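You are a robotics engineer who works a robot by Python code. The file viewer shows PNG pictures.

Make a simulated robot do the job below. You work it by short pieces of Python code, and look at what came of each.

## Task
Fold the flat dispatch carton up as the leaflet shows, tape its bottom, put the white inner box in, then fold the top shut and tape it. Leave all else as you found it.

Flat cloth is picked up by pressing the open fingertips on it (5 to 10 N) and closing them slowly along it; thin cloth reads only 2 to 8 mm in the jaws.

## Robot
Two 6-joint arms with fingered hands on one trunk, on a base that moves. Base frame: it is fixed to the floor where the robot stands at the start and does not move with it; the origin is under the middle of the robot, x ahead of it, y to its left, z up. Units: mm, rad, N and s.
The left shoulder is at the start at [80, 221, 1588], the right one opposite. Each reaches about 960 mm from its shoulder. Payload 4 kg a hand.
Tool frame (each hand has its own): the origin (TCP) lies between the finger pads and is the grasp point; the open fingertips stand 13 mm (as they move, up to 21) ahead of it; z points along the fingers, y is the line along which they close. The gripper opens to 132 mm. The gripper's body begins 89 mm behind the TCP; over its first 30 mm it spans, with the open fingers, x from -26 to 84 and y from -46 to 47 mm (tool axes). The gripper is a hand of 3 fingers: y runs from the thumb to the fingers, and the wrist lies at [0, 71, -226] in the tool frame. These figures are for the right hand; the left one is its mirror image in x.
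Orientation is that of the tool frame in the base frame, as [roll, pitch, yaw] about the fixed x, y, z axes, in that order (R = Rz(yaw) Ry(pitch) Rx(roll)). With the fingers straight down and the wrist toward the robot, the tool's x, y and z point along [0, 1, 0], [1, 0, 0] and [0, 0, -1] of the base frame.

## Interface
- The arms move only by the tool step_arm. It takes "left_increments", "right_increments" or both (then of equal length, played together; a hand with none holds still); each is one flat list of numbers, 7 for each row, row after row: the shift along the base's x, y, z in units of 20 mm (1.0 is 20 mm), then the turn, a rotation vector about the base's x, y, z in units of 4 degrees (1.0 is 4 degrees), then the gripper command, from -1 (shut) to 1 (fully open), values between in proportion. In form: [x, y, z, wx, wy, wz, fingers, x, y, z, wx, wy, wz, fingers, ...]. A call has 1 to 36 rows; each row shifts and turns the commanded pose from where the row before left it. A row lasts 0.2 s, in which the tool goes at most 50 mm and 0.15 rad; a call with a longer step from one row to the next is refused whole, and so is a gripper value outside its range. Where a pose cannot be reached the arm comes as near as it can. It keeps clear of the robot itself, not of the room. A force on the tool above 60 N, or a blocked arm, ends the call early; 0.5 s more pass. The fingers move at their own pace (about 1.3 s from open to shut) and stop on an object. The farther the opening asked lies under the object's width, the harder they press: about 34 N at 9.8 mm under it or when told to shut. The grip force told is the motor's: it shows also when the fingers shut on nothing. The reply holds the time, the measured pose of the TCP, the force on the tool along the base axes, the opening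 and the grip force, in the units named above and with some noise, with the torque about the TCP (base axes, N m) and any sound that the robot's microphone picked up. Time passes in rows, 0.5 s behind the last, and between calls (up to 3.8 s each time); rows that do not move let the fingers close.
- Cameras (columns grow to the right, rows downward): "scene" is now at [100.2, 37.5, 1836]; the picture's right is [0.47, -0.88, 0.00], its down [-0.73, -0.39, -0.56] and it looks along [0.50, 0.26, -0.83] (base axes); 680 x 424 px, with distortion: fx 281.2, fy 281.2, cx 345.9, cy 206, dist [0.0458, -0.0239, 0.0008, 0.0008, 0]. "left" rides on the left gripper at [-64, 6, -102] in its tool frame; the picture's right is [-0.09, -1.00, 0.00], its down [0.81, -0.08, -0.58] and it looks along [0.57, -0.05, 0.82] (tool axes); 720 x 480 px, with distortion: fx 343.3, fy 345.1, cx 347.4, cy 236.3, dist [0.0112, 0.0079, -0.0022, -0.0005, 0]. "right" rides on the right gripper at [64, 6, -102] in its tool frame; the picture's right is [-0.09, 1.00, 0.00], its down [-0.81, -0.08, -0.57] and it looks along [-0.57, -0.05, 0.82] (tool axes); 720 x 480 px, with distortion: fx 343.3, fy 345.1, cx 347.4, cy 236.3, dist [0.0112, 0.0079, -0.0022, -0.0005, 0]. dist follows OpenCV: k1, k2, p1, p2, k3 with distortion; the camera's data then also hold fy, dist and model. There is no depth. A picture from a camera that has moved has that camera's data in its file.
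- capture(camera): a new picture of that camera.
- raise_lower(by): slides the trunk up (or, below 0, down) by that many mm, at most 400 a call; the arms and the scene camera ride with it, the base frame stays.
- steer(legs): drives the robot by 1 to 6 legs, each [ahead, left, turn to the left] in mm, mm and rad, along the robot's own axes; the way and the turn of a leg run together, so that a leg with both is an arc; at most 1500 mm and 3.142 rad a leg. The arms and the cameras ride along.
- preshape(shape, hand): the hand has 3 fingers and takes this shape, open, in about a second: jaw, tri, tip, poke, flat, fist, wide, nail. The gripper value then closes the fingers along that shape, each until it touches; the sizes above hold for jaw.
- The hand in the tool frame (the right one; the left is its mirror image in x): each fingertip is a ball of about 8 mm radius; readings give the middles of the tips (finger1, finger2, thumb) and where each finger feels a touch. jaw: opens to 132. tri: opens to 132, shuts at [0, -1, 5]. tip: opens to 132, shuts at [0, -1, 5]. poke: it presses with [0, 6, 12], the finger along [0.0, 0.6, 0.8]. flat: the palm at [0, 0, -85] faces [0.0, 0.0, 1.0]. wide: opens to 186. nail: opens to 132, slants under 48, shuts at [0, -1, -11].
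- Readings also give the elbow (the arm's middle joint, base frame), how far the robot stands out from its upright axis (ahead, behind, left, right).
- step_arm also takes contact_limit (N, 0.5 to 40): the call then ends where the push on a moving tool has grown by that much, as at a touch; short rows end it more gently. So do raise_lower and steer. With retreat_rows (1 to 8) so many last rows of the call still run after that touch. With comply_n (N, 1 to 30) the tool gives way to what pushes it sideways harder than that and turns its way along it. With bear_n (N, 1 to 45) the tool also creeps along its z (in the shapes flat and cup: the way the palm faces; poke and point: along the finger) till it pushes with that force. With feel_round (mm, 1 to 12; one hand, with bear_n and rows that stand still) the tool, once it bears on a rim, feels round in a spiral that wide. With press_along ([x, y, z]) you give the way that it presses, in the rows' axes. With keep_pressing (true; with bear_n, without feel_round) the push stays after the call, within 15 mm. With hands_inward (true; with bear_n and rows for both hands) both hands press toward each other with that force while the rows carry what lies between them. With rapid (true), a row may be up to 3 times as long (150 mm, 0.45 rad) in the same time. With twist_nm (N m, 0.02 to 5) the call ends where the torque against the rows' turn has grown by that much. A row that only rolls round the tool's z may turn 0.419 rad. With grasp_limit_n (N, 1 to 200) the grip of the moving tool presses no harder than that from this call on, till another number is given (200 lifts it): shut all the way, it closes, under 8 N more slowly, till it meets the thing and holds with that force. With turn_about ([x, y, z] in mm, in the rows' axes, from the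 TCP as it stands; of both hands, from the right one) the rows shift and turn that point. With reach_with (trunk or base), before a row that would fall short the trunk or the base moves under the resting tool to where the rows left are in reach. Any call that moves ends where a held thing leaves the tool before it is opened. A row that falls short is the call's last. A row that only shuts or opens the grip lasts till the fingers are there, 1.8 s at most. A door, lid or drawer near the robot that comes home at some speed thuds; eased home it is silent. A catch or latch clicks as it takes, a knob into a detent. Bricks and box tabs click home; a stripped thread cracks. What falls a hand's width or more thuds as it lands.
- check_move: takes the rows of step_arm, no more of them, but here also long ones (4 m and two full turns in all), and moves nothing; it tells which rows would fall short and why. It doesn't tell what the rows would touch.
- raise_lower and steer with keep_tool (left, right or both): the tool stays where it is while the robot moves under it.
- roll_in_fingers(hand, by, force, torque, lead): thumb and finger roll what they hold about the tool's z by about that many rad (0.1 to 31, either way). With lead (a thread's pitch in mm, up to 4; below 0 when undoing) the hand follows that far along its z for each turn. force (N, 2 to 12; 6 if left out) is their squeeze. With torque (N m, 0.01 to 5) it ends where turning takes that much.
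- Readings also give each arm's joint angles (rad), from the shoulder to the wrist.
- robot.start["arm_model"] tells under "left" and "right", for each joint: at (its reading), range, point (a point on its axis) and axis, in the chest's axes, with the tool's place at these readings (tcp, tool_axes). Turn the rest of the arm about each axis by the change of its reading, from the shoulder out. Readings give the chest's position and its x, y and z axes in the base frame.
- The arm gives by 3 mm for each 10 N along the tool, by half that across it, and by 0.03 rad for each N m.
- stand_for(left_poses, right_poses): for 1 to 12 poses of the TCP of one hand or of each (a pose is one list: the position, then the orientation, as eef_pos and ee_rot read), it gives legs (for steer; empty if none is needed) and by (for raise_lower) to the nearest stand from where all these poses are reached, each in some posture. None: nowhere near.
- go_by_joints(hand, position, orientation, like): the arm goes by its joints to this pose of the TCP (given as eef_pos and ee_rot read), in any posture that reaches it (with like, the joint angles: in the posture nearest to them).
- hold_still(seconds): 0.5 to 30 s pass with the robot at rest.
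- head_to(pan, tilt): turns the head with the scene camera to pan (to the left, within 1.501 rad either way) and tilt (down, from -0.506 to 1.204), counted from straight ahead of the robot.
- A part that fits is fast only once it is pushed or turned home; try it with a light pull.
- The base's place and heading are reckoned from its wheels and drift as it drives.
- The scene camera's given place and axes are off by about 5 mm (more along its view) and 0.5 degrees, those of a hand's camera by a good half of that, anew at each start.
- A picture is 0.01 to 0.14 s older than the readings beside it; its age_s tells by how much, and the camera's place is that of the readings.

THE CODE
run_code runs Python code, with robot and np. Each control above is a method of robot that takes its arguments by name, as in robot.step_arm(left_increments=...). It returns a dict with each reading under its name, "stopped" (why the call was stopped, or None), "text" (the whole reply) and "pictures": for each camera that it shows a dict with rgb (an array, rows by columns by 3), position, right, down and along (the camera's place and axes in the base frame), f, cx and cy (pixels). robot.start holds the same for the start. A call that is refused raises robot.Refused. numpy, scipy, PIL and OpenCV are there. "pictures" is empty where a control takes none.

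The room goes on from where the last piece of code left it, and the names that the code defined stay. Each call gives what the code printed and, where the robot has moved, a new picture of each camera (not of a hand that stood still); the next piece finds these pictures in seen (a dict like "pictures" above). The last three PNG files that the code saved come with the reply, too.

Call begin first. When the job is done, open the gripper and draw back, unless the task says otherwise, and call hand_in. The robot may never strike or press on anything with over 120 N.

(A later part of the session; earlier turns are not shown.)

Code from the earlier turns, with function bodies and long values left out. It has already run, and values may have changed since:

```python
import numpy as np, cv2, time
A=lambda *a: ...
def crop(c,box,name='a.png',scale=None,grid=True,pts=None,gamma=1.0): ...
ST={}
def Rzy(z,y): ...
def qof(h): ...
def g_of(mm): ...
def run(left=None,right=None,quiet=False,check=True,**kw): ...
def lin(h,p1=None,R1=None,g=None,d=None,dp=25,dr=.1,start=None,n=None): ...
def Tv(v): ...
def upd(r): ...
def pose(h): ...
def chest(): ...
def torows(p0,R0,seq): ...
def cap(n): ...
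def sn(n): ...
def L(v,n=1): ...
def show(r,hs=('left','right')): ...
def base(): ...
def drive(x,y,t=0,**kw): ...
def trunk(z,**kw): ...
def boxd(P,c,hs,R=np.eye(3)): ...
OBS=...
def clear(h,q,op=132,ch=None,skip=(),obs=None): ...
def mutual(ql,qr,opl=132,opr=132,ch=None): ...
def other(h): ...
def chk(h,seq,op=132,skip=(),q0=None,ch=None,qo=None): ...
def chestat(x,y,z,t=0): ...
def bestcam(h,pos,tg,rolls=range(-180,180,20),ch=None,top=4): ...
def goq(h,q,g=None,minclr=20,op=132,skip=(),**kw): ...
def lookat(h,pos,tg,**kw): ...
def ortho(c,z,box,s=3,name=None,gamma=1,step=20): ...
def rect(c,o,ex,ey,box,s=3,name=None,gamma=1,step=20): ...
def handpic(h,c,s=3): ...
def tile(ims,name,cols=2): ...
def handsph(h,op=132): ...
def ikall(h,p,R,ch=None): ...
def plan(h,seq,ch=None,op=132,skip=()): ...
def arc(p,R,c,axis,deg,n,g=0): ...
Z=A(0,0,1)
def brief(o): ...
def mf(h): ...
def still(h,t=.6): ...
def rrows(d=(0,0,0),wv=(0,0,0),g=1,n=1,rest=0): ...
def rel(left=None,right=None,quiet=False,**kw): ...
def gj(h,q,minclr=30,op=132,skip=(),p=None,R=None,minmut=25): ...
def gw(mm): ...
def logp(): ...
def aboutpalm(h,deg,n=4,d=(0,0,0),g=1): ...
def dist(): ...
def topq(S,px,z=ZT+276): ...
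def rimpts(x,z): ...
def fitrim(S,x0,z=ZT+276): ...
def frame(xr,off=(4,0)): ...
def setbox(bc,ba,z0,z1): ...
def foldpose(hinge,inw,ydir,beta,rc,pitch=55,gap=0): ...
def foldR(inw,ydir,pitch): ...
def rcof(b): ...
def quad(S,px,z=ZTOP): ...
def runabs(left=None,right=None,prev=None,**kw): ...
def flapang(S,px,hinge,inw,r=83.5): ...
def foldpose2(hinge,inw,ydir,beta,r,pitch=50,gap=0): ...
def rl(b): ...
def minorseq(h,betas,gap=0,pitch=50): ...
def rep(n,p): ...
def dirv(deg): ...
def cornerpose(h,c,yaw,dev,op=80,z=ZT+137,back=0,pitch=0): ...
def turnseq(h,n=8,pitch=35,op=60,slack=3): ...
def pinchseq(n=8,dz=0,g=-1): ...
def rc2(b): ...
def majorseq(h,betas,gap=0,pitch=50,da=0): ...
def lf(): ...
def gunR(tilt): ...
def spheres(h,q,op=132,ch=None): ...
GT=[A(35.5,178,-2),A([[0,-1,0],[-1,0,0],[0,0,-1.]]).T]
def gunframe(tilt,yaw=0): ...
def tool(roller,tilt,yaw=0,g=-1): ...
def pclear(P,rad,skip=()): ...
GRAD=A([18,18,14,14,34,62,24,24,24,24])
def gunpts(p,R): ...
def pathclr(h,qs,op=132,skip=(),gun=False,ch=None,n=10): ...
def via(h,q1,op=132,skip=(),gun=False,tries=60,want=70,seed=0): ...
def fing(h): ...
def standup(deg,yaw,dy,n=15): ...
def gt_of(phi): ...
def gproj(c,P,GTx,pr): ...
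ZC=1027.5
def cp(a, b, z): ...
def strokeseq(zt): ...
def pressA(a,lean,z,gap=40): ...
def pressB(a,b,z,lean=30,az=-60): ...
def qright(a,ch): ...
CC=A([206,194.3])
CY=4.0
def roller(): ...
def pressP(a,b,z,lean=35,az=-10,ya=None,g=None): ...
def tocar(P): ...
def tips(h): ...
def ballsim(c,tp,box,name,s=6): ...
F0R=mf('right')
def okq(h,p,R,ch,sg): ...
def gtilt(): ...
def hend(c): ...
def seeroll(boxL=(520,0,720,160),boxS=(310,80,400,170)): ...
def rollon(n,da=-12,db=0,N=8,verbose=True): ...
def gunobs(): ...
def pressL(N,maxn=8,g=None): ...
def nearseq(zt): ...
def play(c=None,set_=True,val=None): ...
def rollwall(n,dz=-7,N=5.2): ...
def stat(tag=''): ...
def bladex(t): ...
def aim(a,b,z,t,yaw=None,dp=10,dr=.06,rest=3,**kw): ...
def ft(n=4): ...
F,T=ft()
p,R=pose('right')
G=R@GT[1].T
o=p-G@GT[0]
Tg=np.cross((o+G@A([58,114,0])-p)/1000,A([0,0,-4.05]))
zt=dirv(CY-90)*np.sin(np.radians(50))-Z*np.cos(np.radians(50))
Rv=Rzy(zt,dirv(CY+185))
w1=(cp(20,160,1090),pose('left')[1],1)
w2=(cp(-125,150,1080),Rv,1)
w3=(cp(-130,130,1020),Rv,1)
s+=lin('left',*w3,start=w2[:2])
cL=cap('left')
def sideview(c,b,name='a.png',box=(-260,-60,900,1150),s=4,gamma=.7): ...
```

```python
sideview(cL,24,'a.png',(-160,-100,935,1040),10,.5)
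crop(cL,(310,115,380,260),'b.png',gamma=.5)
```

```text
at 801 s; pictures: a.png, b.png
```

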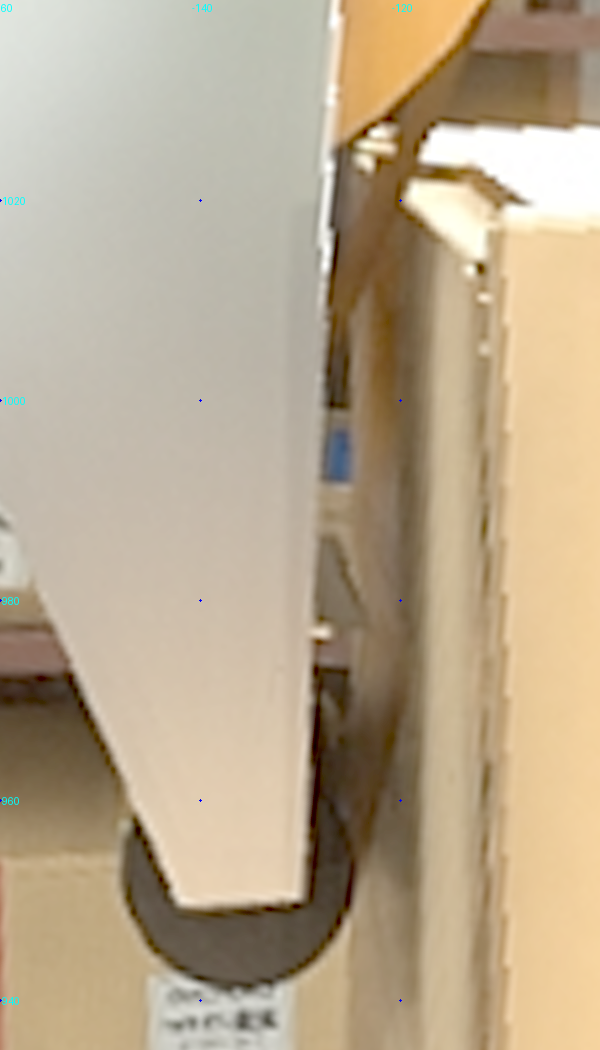

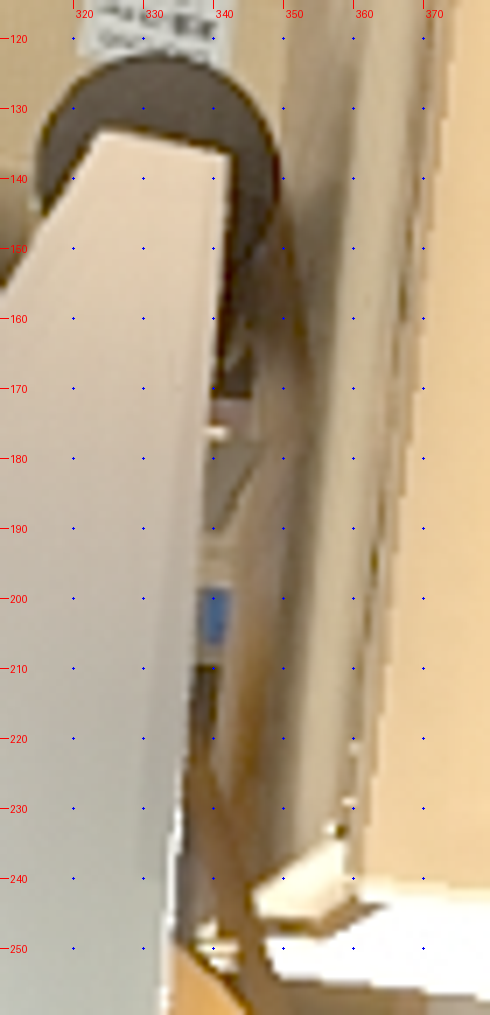

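```python
gunobs(); CC=CC+dirv(CY)[:2]*3; setbox(A([CC[0],CC[1],0]),dirv(CY),838,ZC)
zt=dirv(CY-90)*np.sin(np.radians(42))-Z*np.cos(np.radians(42)); Rv=Rzy(zt,dirv(CY+185))
th=A(ST['left_fingertips'][2]); print(th)
w1=(cp(-62,130,ZC+35)-Rv@th,Rv,1); w2=(cp(-62,64,ZC+22)-Rv@th,Rv,1)
s=lin('left',*w1); s+=lin('left',*w2,start=w1[:2],dp=15)
print(chk('left',s,op=132,skip=('carton',)))
run(left=s+[s[-1]]*3,quiet=True); print(tocar(tips('left')))
pressL(7)
cL=cap('left'); sideview(cL,24,'a.png',(-170,-100,935,1040),10,.5)
```

```text
[ -0.2 -74.3   3.9]
{'err': np.float64(0.0), 'mar': 0.23, 'clr': (8, 'gunA', 0), 'mut': (47, 0, 0), 'q': [-0.02, 0.1, 0.0, 2.1, 0.45, -1.37, -2.61]}
[[-210.2   65.  1045.3]
 [-209.3   48.1 1060.9]
 [ -60.9   64.8 1046.6]]
-4 [-0.4  0.4  0.1] [1042.9 1058.5 1044.2]
-4 [ 0.2  0.1 -0.4] [1039.8 1055.4 1041.1]
-4 [-0.  -0.2  0.8] [1035.4 1051.  1037.2]
-3.0 [-0.9 -0.4  4.5] [1033.4 1049.  1037. ]
-1.6 [-2.4  0.5  7.3] [1032.8 1048.4 1036. ]
at 809 s; pictures: scene, left, a.png
```

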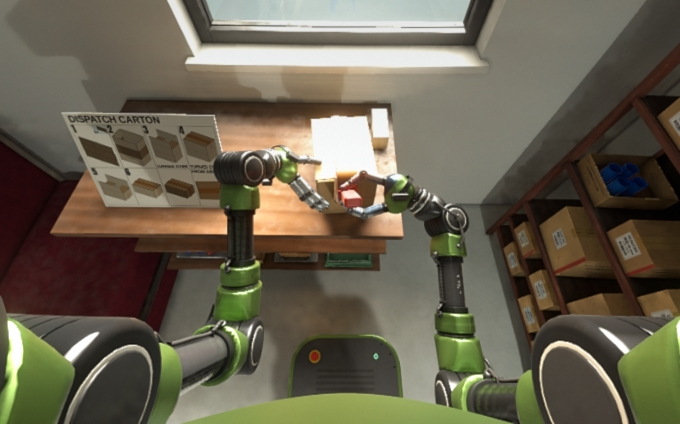

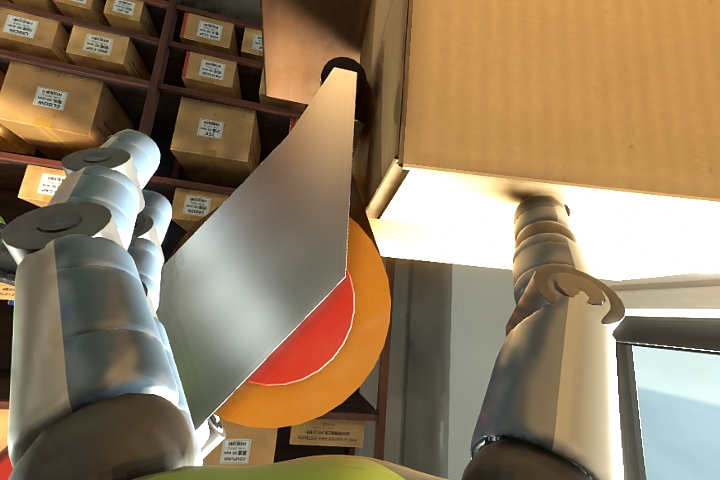

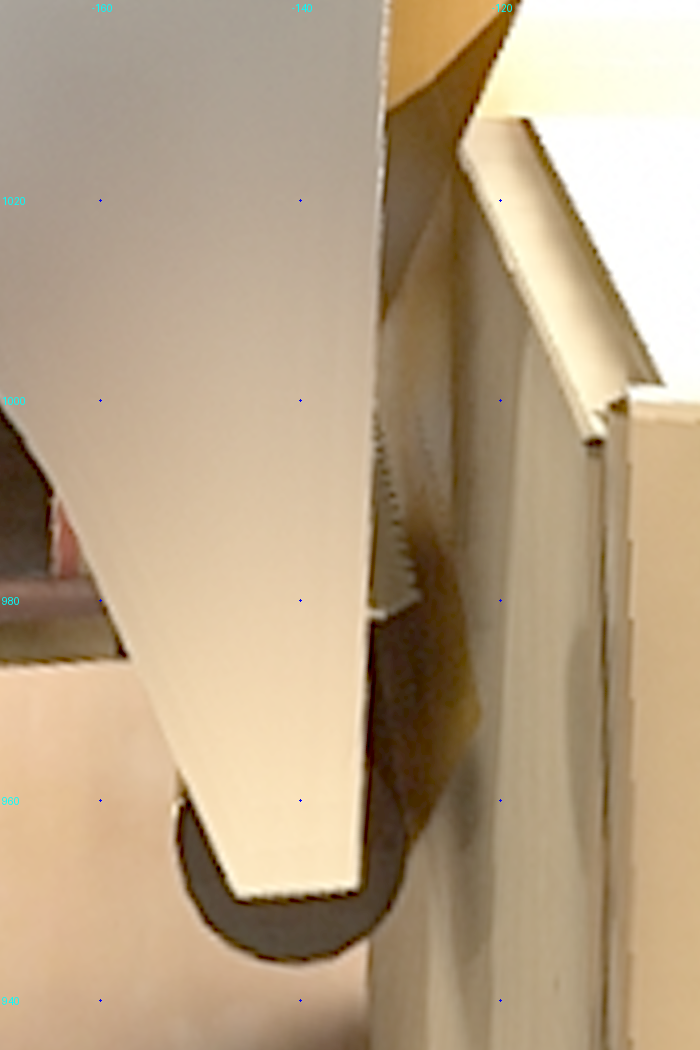

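```python
for i in range(4):
    rel(right=rrows(dirv(CY)*1.5+A([0,0,1.6]),g=-1,n=1,rest=4),quiet=True); h=stat()
    if h or np.linalg.norm(mf('right')-F0R)>1.5: break
cL=cap('left'); sideview(cL,24,'a.png',(-170,-100,935,1040),10,.5)
```

```text
play [-3.4 -1.5] roller [-133.5   -0.3  957.3] tilt (-41.8, -0.4) FR [ 0.1 -0.  -0.1] TR [-0.02  0.19  0.01] FL [-2.4 -0.1  7.6] None 
 play [-3.4 -1.5] roller [-132.1    0.2  959.4] tilt (-41.7, -0.4) FR [-0.6 -0.1  0.4] TR [-0.03  0.24 -0.01] FL [-2.3 -0.2  7.4] None 
 play [-3.4 -1.5] roller [-130.7   -0.1  961.8] tilt (-41.9, -0.4) FR [-2.   0.3  1.1] TR [-0.05  0.3  -0.01] FL [-1.6 -0.2  7.3] None
at 812 s; pictures: scene, right, a.png
```

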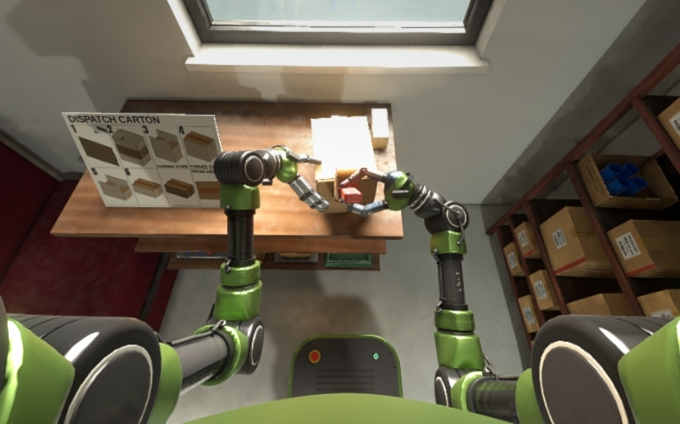

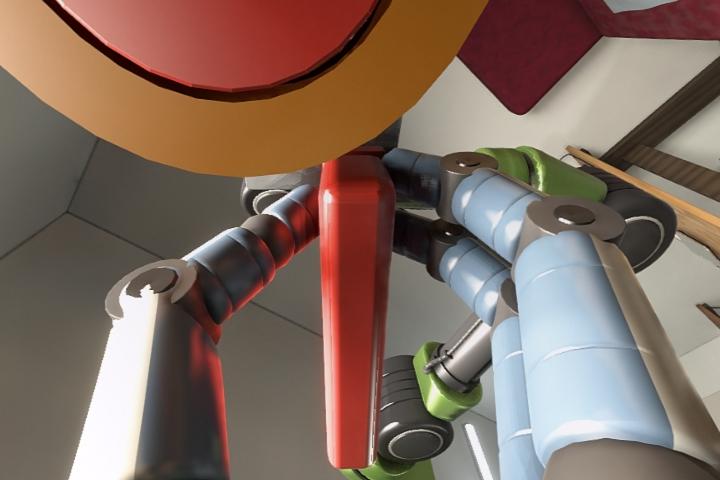

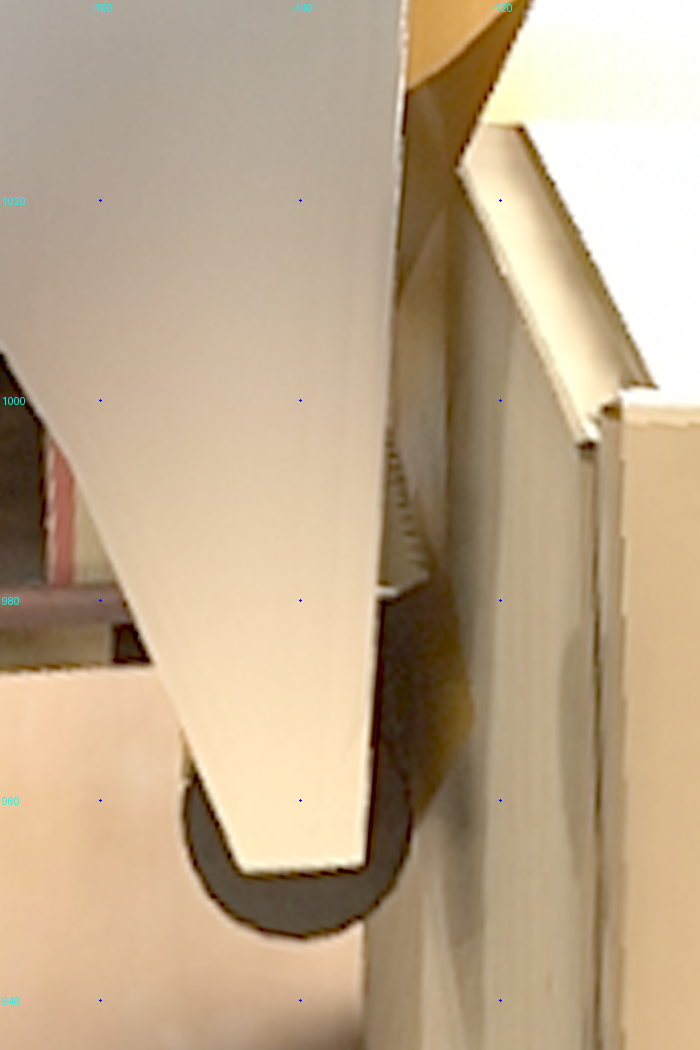

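```python
rel(right=rrows(A([0,0,5]),g=-1,n=2,rest=4),quiet=True); stat()
cL=cap('left'); im0=sideview(cL,24,'a.png',(-160,-110,945,1040),10,.5)
for i in range(4):
    rel(right=rrows(dirv(CY)*1.5,wv=dirv(CY+90)*-.3,g=-1,n=1,rest=4),quiet=True); h=stat()
    if h or np.linalg.norm(mf('right')-F0R)>1.8: break
cL=cap('left'); sideview(cL,24,'b.png',(-160,-110,945,1040),10,.5)
```

```text
play [-3.4 -1.5] roller [-128.8   -0.5  967.1] tilt (-42.1, -0.4) FR [ 0.3 -0.2 -0.3] TR [-0.06  0.17  0.  ] FL [-1.8 -0.2  7.3] None 
 play [-3.4 -1.5] roller [-128.2   -0.7  968. ] tilt (-42.1, -0.4) FR [-0.4  0.1  0.3] TR [-0.06  0.22  0.  ] FL [-0.7 -0.1  7. ] None 
 play [-3.4 -1.5] roller [-125.9    0.5  968.5] tilt (-42.3, -0.4) FR [-2.5  0.3  1.7] TR [-0.06  0.31 -0.01] FL [-0.3 -0.4  7. ] None
at 816 s; pictures: scene, right, a.png, b.png
```

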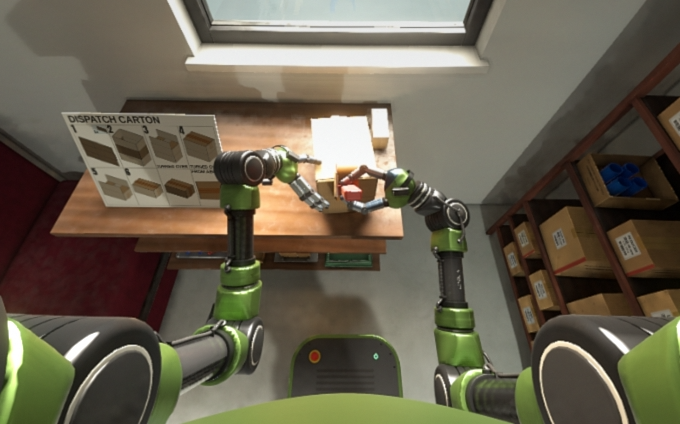

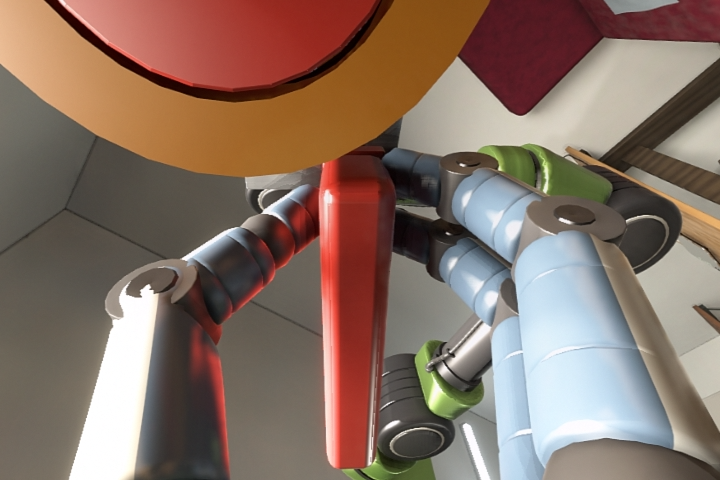

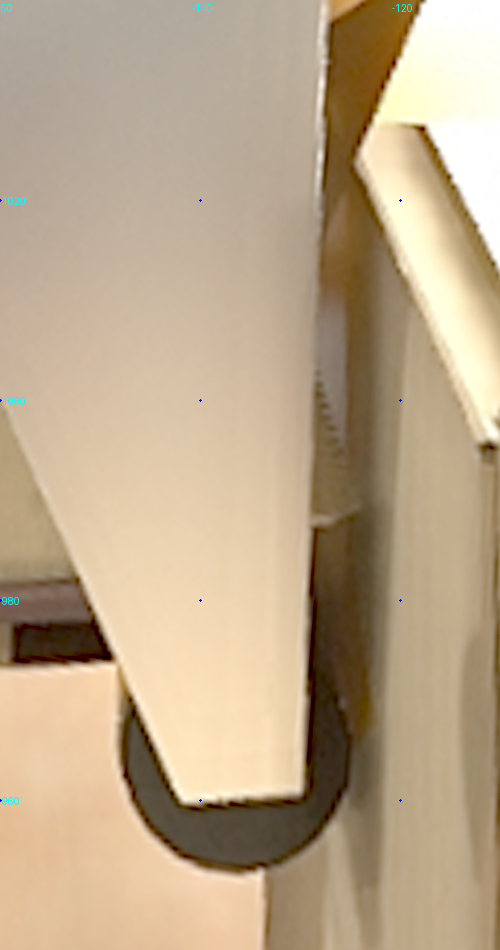

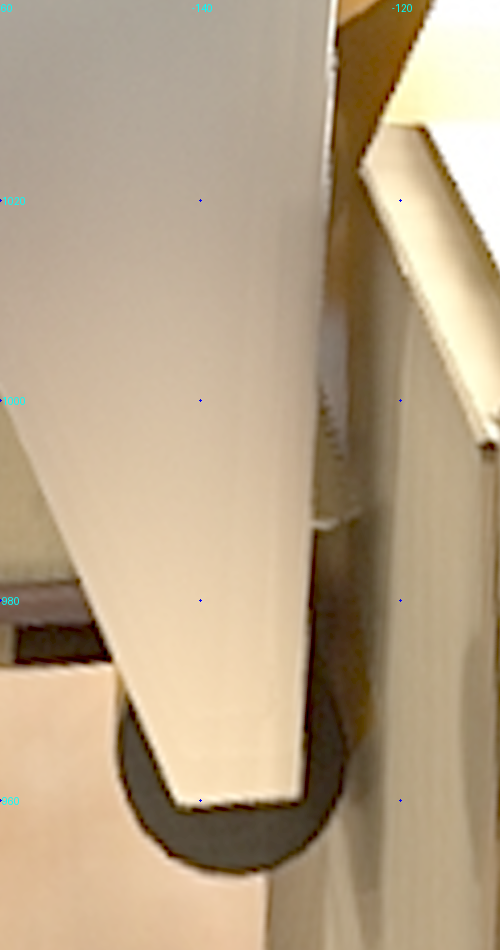

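```python
rel(left=rrows((0,0,-2),g=1,n=1,rest=3),quiet=True); stat()
for i in range(5):
    rel(right=rrows(dirv(CY)*1.5+A([0,0,-.5]),wv=dirv(CY+90)*-.3,g=-1,n=1,rest=4),quiet=True); h=stat()
    if h or -(mf('right')-F0R)[0]>5.2: break
cL=cap('left'); sideview(cL,24,'b.png',(-160,-110,945,1040),10,.5)
```

```text
play [-3.4 -1.5] roller [-126.     0.4  968.5] tilt (-42.3, -0.4) FR [-2.5  0.   1.7] TR [-0.06  0.29 -0.03] FL [-0.8 -0.6  9.8] None 
 play [-3.4 -1.5] roller [-125.3    0.7  968.8] tilt (-42.6, -0.5) FR [-4.2  0.4  2.8] TR [-0.02  0.32 -0.03] FL [-0.9 -0.6  9.8] None 
 play [-3.4 -1.5] roller [-124.8    0.5  968.1] tilt (-42.6, -0.5) FR [-6.3 -0.7  4.8] TR [-0.06  0.31  0.  ] FL [ 0.9 -0.4  8.8] None
at 819 s; pictures: scene, b.png
```

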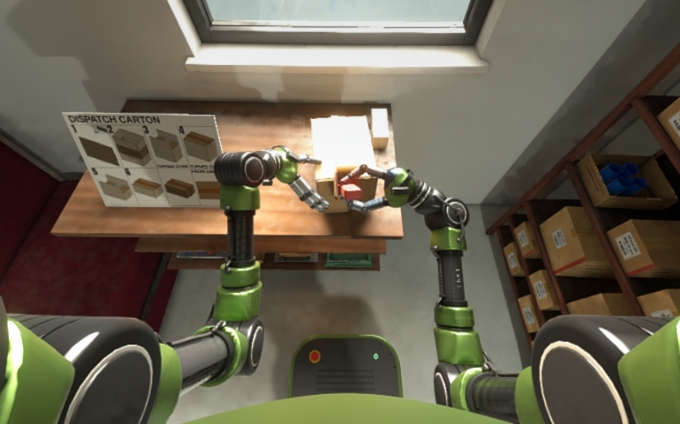

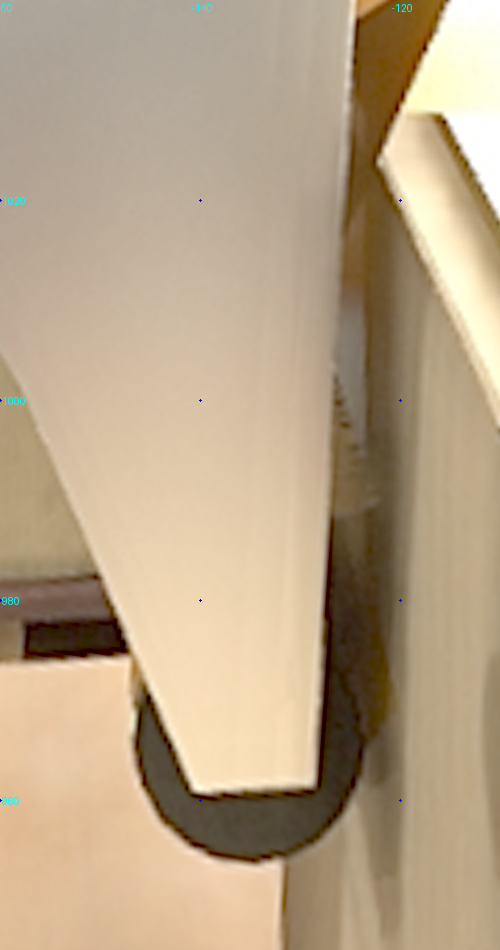

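```python
sideview(cL,24,'a.png',(-230,-70,940,1140),6,.6)
crop(cL,(330,150,410,260),'b.png',gamma=.55)
F,T=ft(); p,R=pose('right'); G=R@GT[1].T; o=p-G@GT[0]
Tg=np.cross((o+G@A([58,114,0])-p)/1000,A([0,0,-4.05])); print(F.round(2),(T-Tg).round(3),tocar(p))
rel(right=rrows(dirv(CY)*-4+A([0,0,1.5]),g=-1,n=2,rest=4),quiet=True); stat()
```

```text
[-6.43 -1.01  5.2 ] [0.002 0.161 0.008] [[-220.3   -0.9 1128.2]]
 play [-3.4 -1.5] roller [-125.1    0.8  968.3] tilt (-42.9, -0.3) FR [-1.1 -0.1  0.3] TR [-0.06  0.31  0.02] FL [ 0.8  0.3 10.1] None
at 823 s; pictures: scene, a.png, b.png
```

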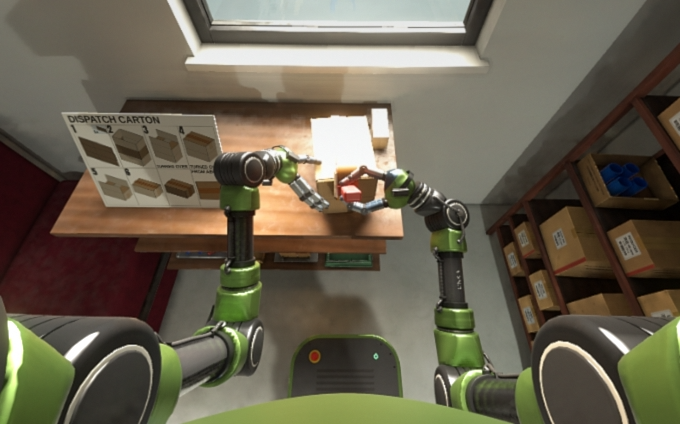

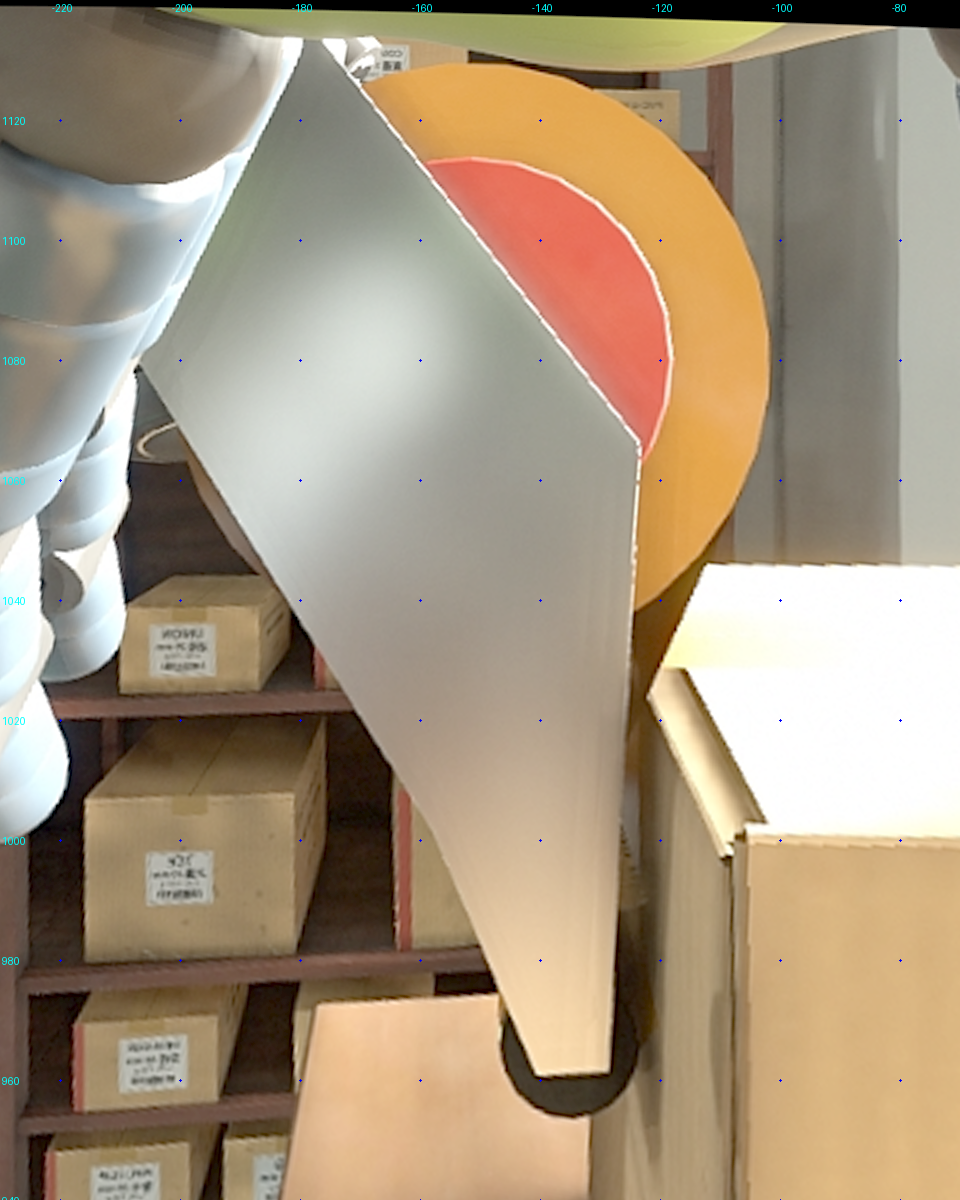

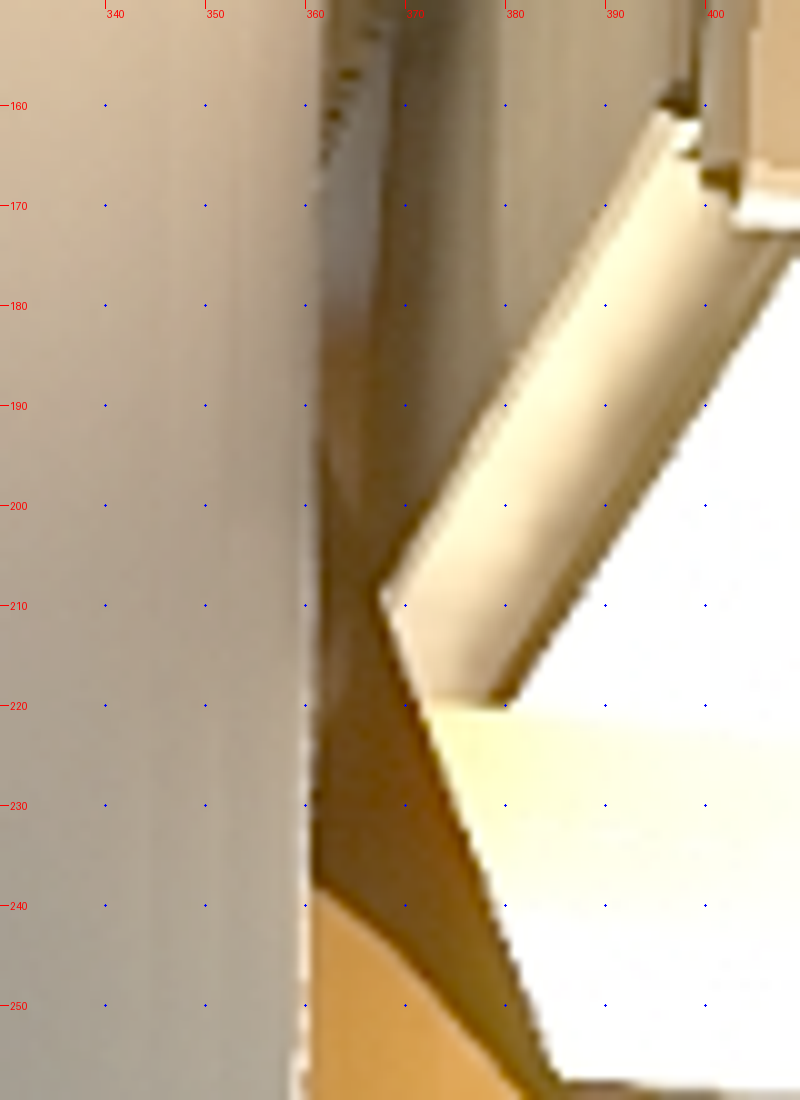

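```python
def linefit():
    F,T=ft(3); p,R=pose('right'); G=R@GT[1].T; o=p-G@GT[0]
    Tg=np.cross((o+G@A([58,114,0])-p)/1000,A([0,0,-4.05])); ty=(T-Tg)[1]*1000+17; rx=-122-tocar(p)[0,0]
    return F.round(1),round(ty),'contact z',round(p[2]+(ty+rx*F[2])/F[0]) if abs(F[0])>.8 else None
rel(right=rrows(dirv(CY)*-1+A([0,0,6]),g=-1,n=2,rest=4),quiet=True); stat()
for i in range(5):
    rel(right=rrows(dirv(CY)*1.5,wv=dirv(CY+90)*-.4,g=-1,n=1,rest=4),quiet=True); h=stat()
    if h or -(mf('right')-F0R)[0]>2.8: break
print(linefit())
cL=cap('left'); sideview(cL,24,'b.png',(-160,-110,945,1040),10,.5)
```

```text
play [-3.4 -1.5] roller [-125.7   -0.2  975.6] tilt (-43.1, -0.4) FR [-0.1  0.1 -0.2] TR [-0.02  0.24  0.  ] FL [ 0.6 -0.4  9.7] None 
 play [-3.4 -1.5] roller [-123.5    0.3  975.2] tilt (-43.3, -0.3) FR [-1.5 -0.   0.7] TR [-0.06  0.3   0.03] FL [ 0.8 -0.1  9.6] None 
 play [-3.4 -1.5] roller [-121.9   -1.1  975.7] tilt (-43.4, -0.3) FR [-1.8 -0.3  0.8] TR [-0.04  0.41  0.03] FL [0.3 0.2 9.9] None snap
(array([-2.3, -0.1,  0.8]), 220, 'contact z', 1002)
at 828 s; pictures: scene, right, b.png
```

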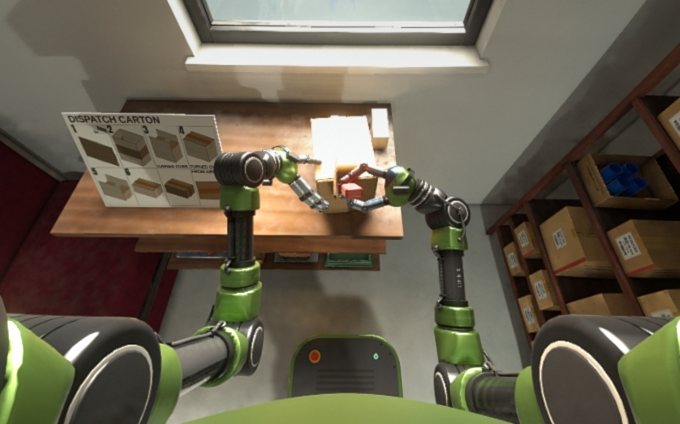

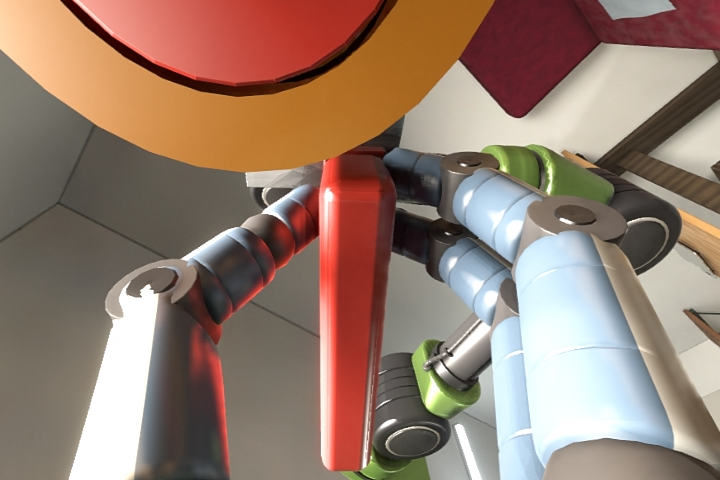

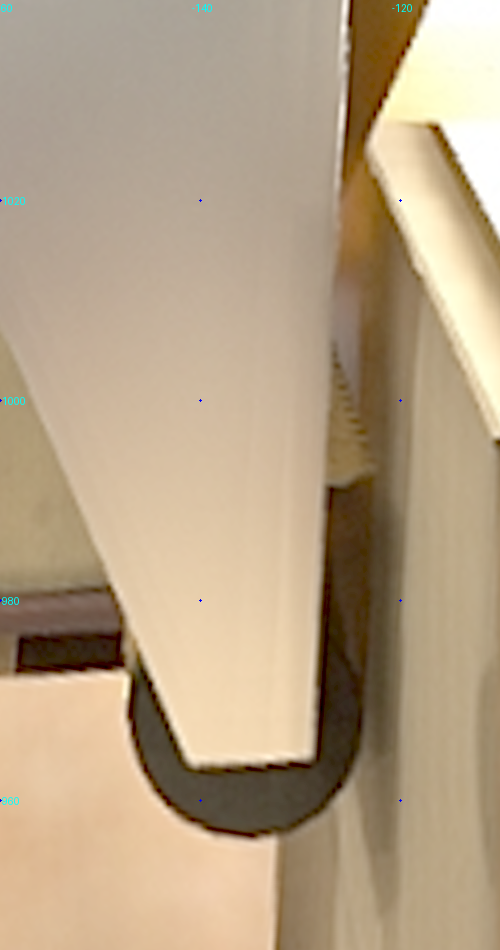

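```python
rel(right=rrows(dirv(CY)*-15,g=-1,n=4,rest=3),quiet=True); stat()
cL=cap('left'); sideview(cL,24,'a.png',(-190,-100,935,1040),8,.5)
rel(right=rrows(dirv(CY)*-35+A([0,0,15]),g=-1,n=5,rest=3),quiet=True); stat()
cL=cap('left'); sideview(cL,24,'b.png',(-220,-100,935,1050),8,.5)
```

```text
play [-3.4 -1.5] roller [-135.1    0.7  976.7] tilt (-43.9, -0.3) FR [ 0.3 -0.1  0.3] TR [-0.07  0.12  0.  ] FL [-0.2 -0.2 10. ] None 
 play [-3.4 -1.5] roller [-169.2    0.2  992.2] tilt (-43.9, -0.3) FR [ 0.2  0.3 -0.1] TR [-0.08  0.15 -0.02] FL [ 0.2  0.2 10.1] None
at 831 s; pictures: scene, right, a.png, b.png
```

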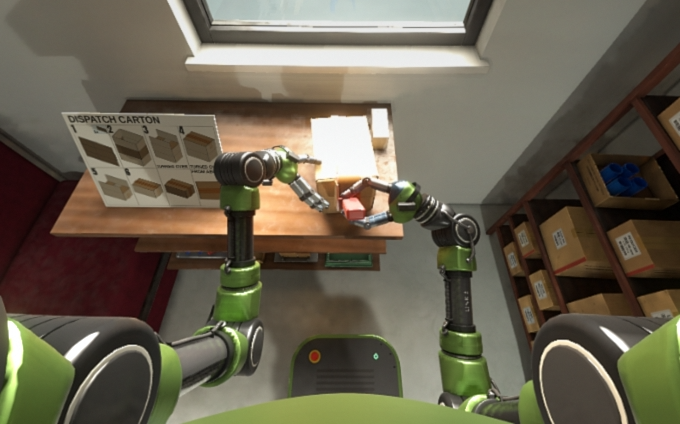

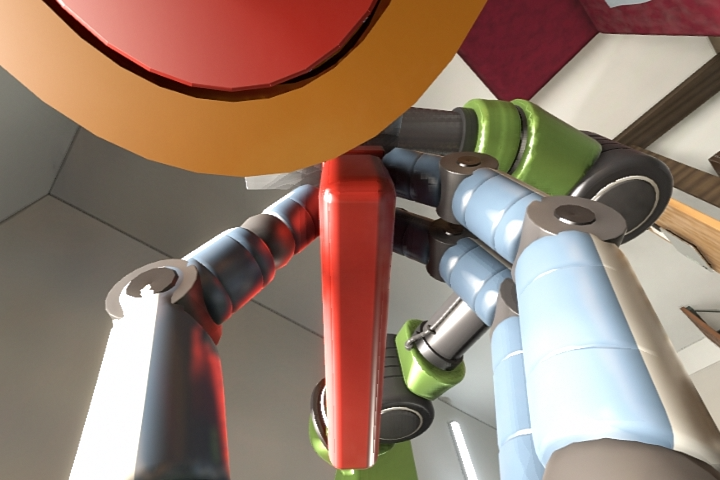

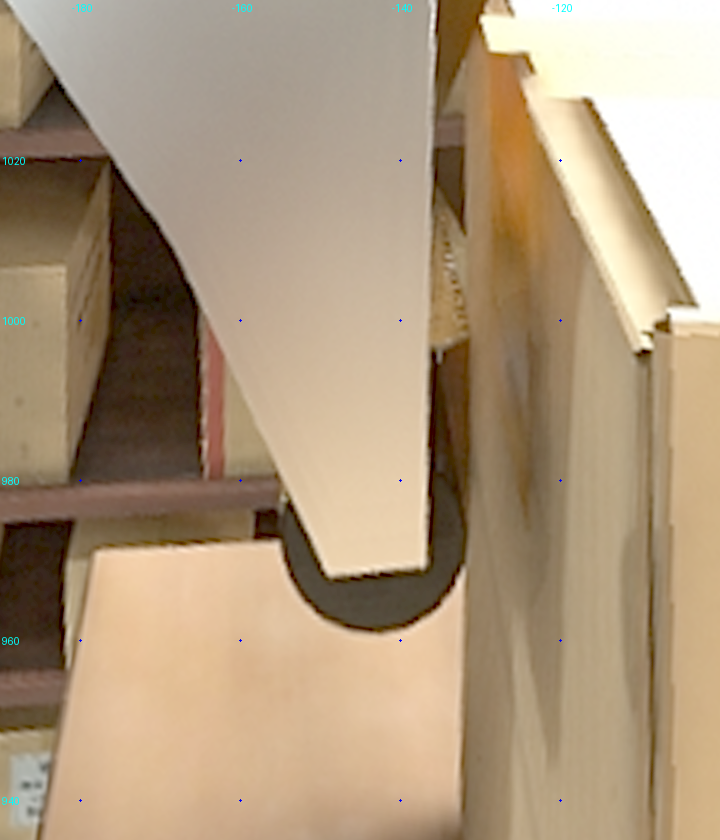

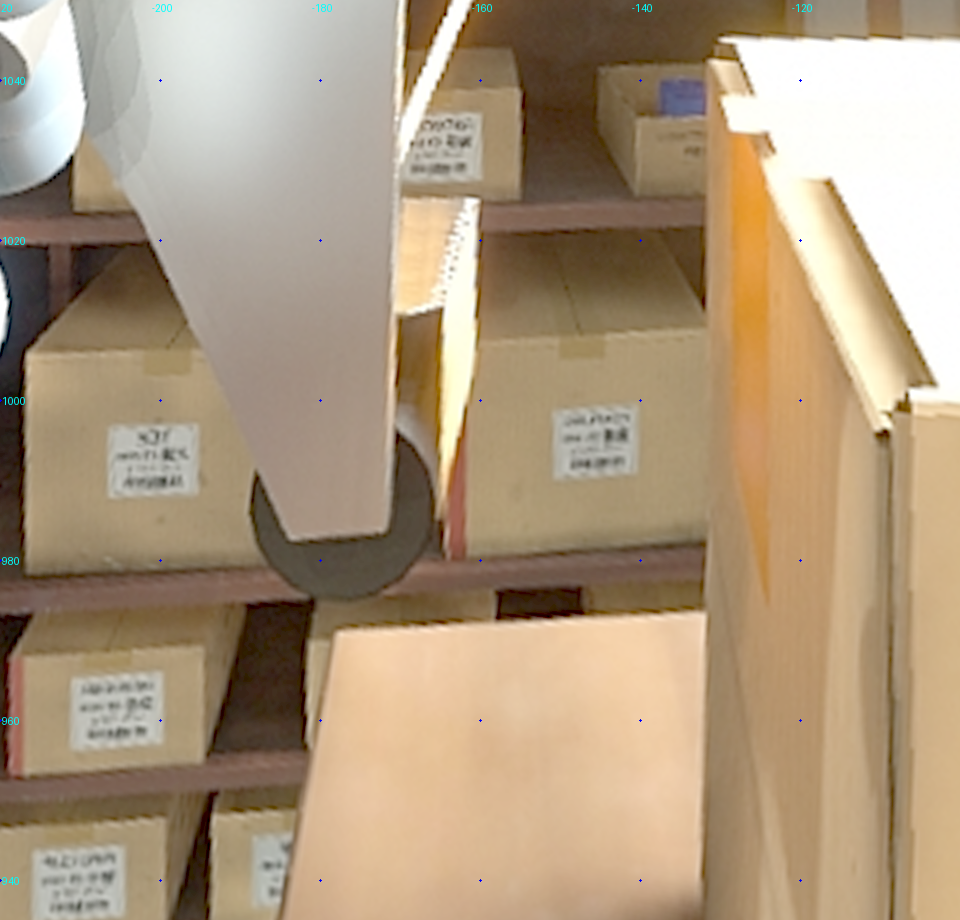

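```python
rel(left=rrows((0,0,12),g=1,n=3)+rrows(dirv(CY+90)*90+A([0,0,50]),g=1,n=5,rest=1),quiet=True)
FIX=[-3.6,-1.5]
p1,R1,_=tool(cp(-175,-10,1075),-35,CY); p2,R2,_=tool(cp(-90,-60,1130),0,CY)
s=lin('right',p1,R1,-1); s+=lin('right',p2,R2,-1,start=(p1,R1),dr=.07)
OBS.pop('gunA'); OBS.pop('gunB')
print(chk('right',s,op=20),min(pclear(gunpts(a,b),GRAD) for a,b,_ in s))
run(right=s+[s[-1]]*2,quiet=True); FIX=None; stat()
cS=cap('scene'); crop(cS,(295,105,400,225),'a.png',gamma=1.8)
```

```text
{'err': np.float64(0.0), 'mar': 0.23, 'clr': (135, 'carton', 16), 'mut': (135, 0, 0), 'q': [0.11, 0.54, 0.0, 1.82, -2.01, 1.27, 0.78]} (21, 'carton')
 play [-4.1 -1.3] roller [ -90.3  -57.  1129.9] tilt (-0.3, -0.6) FR [ 0.7 -0.4 -0. ] TR [-0.04  0.04  0.01] FL [ 0.  -0.3  0. ] None
at 837 s; pictures: scene, right, left, a.png
```

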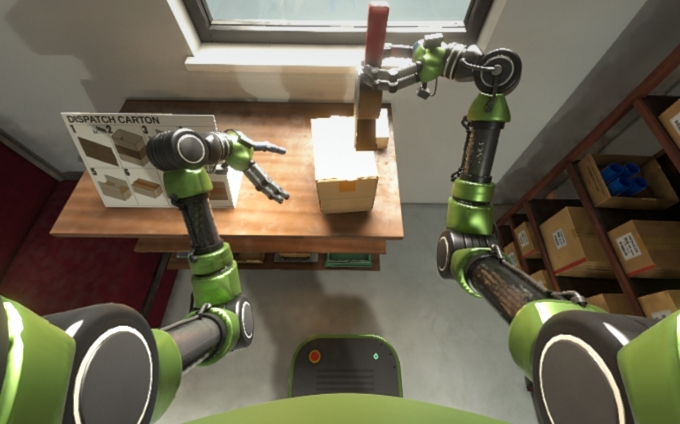

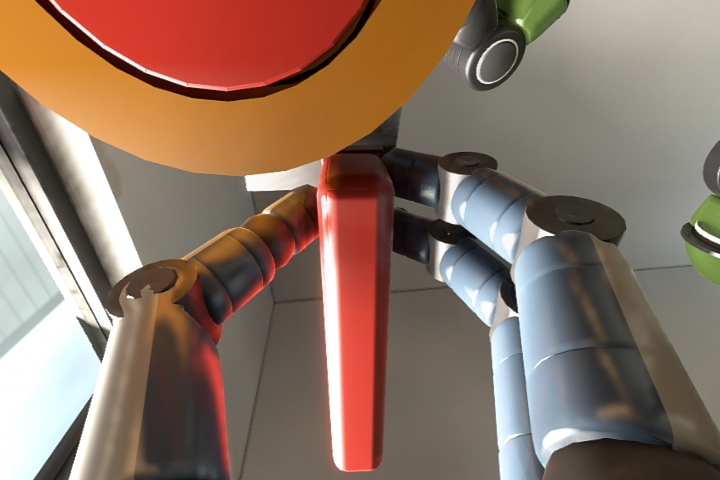

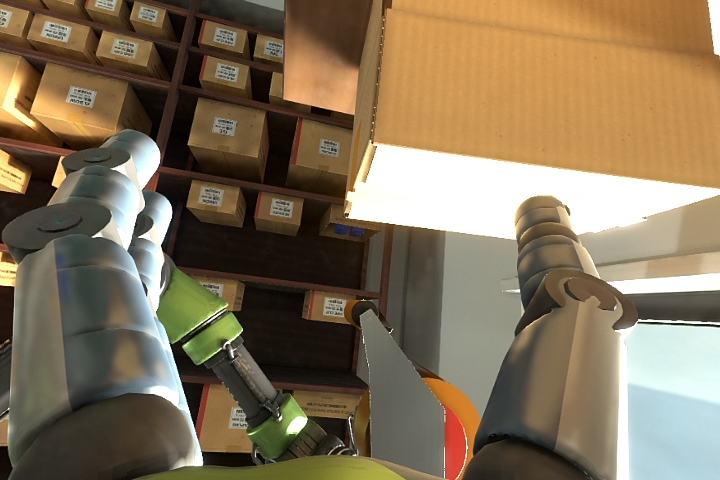

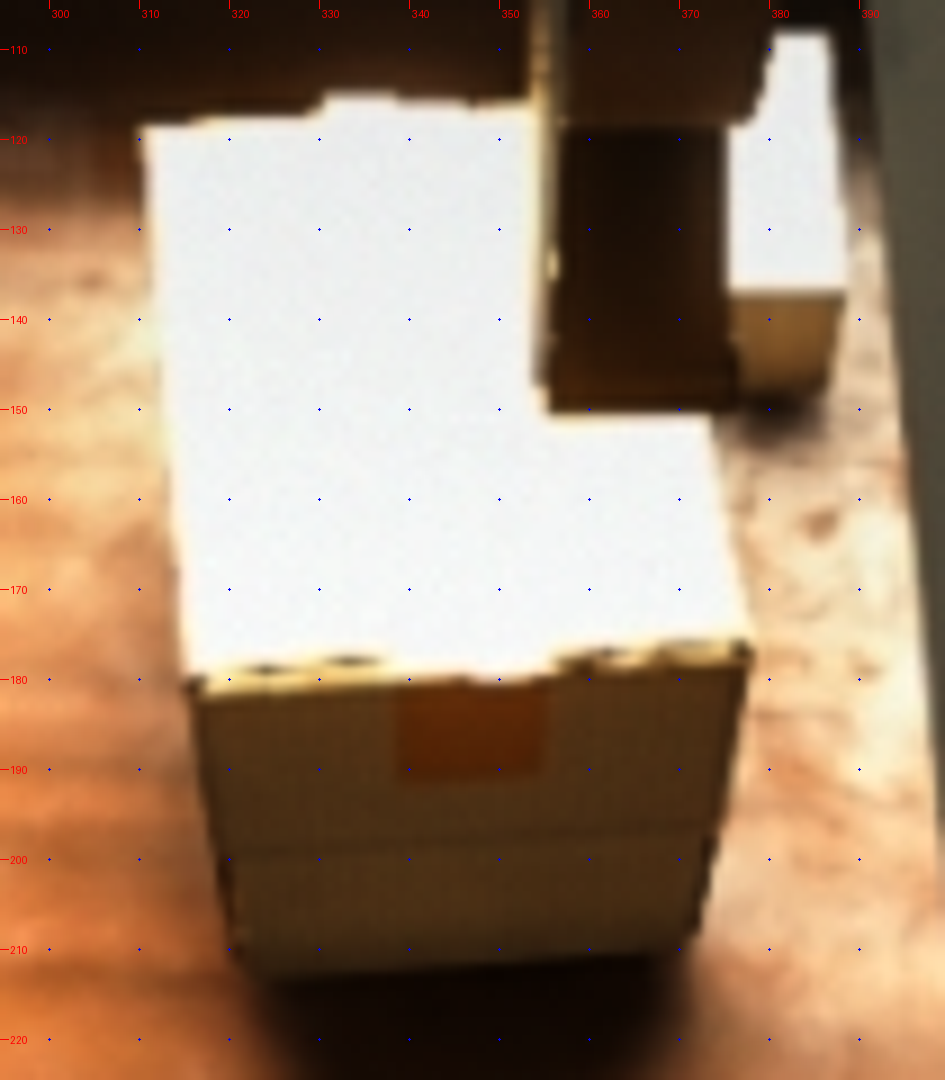

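```python
QLP=A([0.5,0.7,0,1.7,0.2,-1.5,-2.7]); QRP=A([0.45,0.57,0,1.89,-2.47,1.7,0.42])
trunk(1560)
print(pathclr('left',[qof('left'),QLP]))
goq('left',QLP,g=1)
# same arm posture as before the wrist change
qA=A([0.088,0.453,0.,1.562,-1.967,1.088,0.491]); qB=A([0.087,0.453,0.,1.562,1.175,-1.088,-2.651])
print(pathclr('right',[qof('right'),qA],op=20,gun=True),pathclr('right',[qA,qB],op=20,gun=True))
```

```text
chest [-461.28   176.852 1559.1  ] None
(163, 'leaflet')
{'err': np.float64(0.0), 'mar': 0.3, 'clr': (162, 'leaflet', 8), 'mut': (284, 1, 0), 'q': [0.5, 0.7, 0.0, 1.7, 0.2, -1.5, -2.7]}
t 841.8 stopped None
  left [214.3, 631.6, 1333.8] z [0.38, -0.29, -0.88] y [-0.75, -0.65, -0.11] F [-0.2, 0.2, -0.3] T [0.0, 0.0, 0.01] open 131.7 ff 0.1 q [0.5, 0.69, 0.0, 1.74, 0.2, -1.52, -2.7]
  + right_touch [[11.4, 10.4, 3.8], [-11.2, 8.7, 4.5], [0.0, -12.2, 2.1]]
(91, 'carton') (91, 'carton')
at 842 s; pictures: scene, right, left
```

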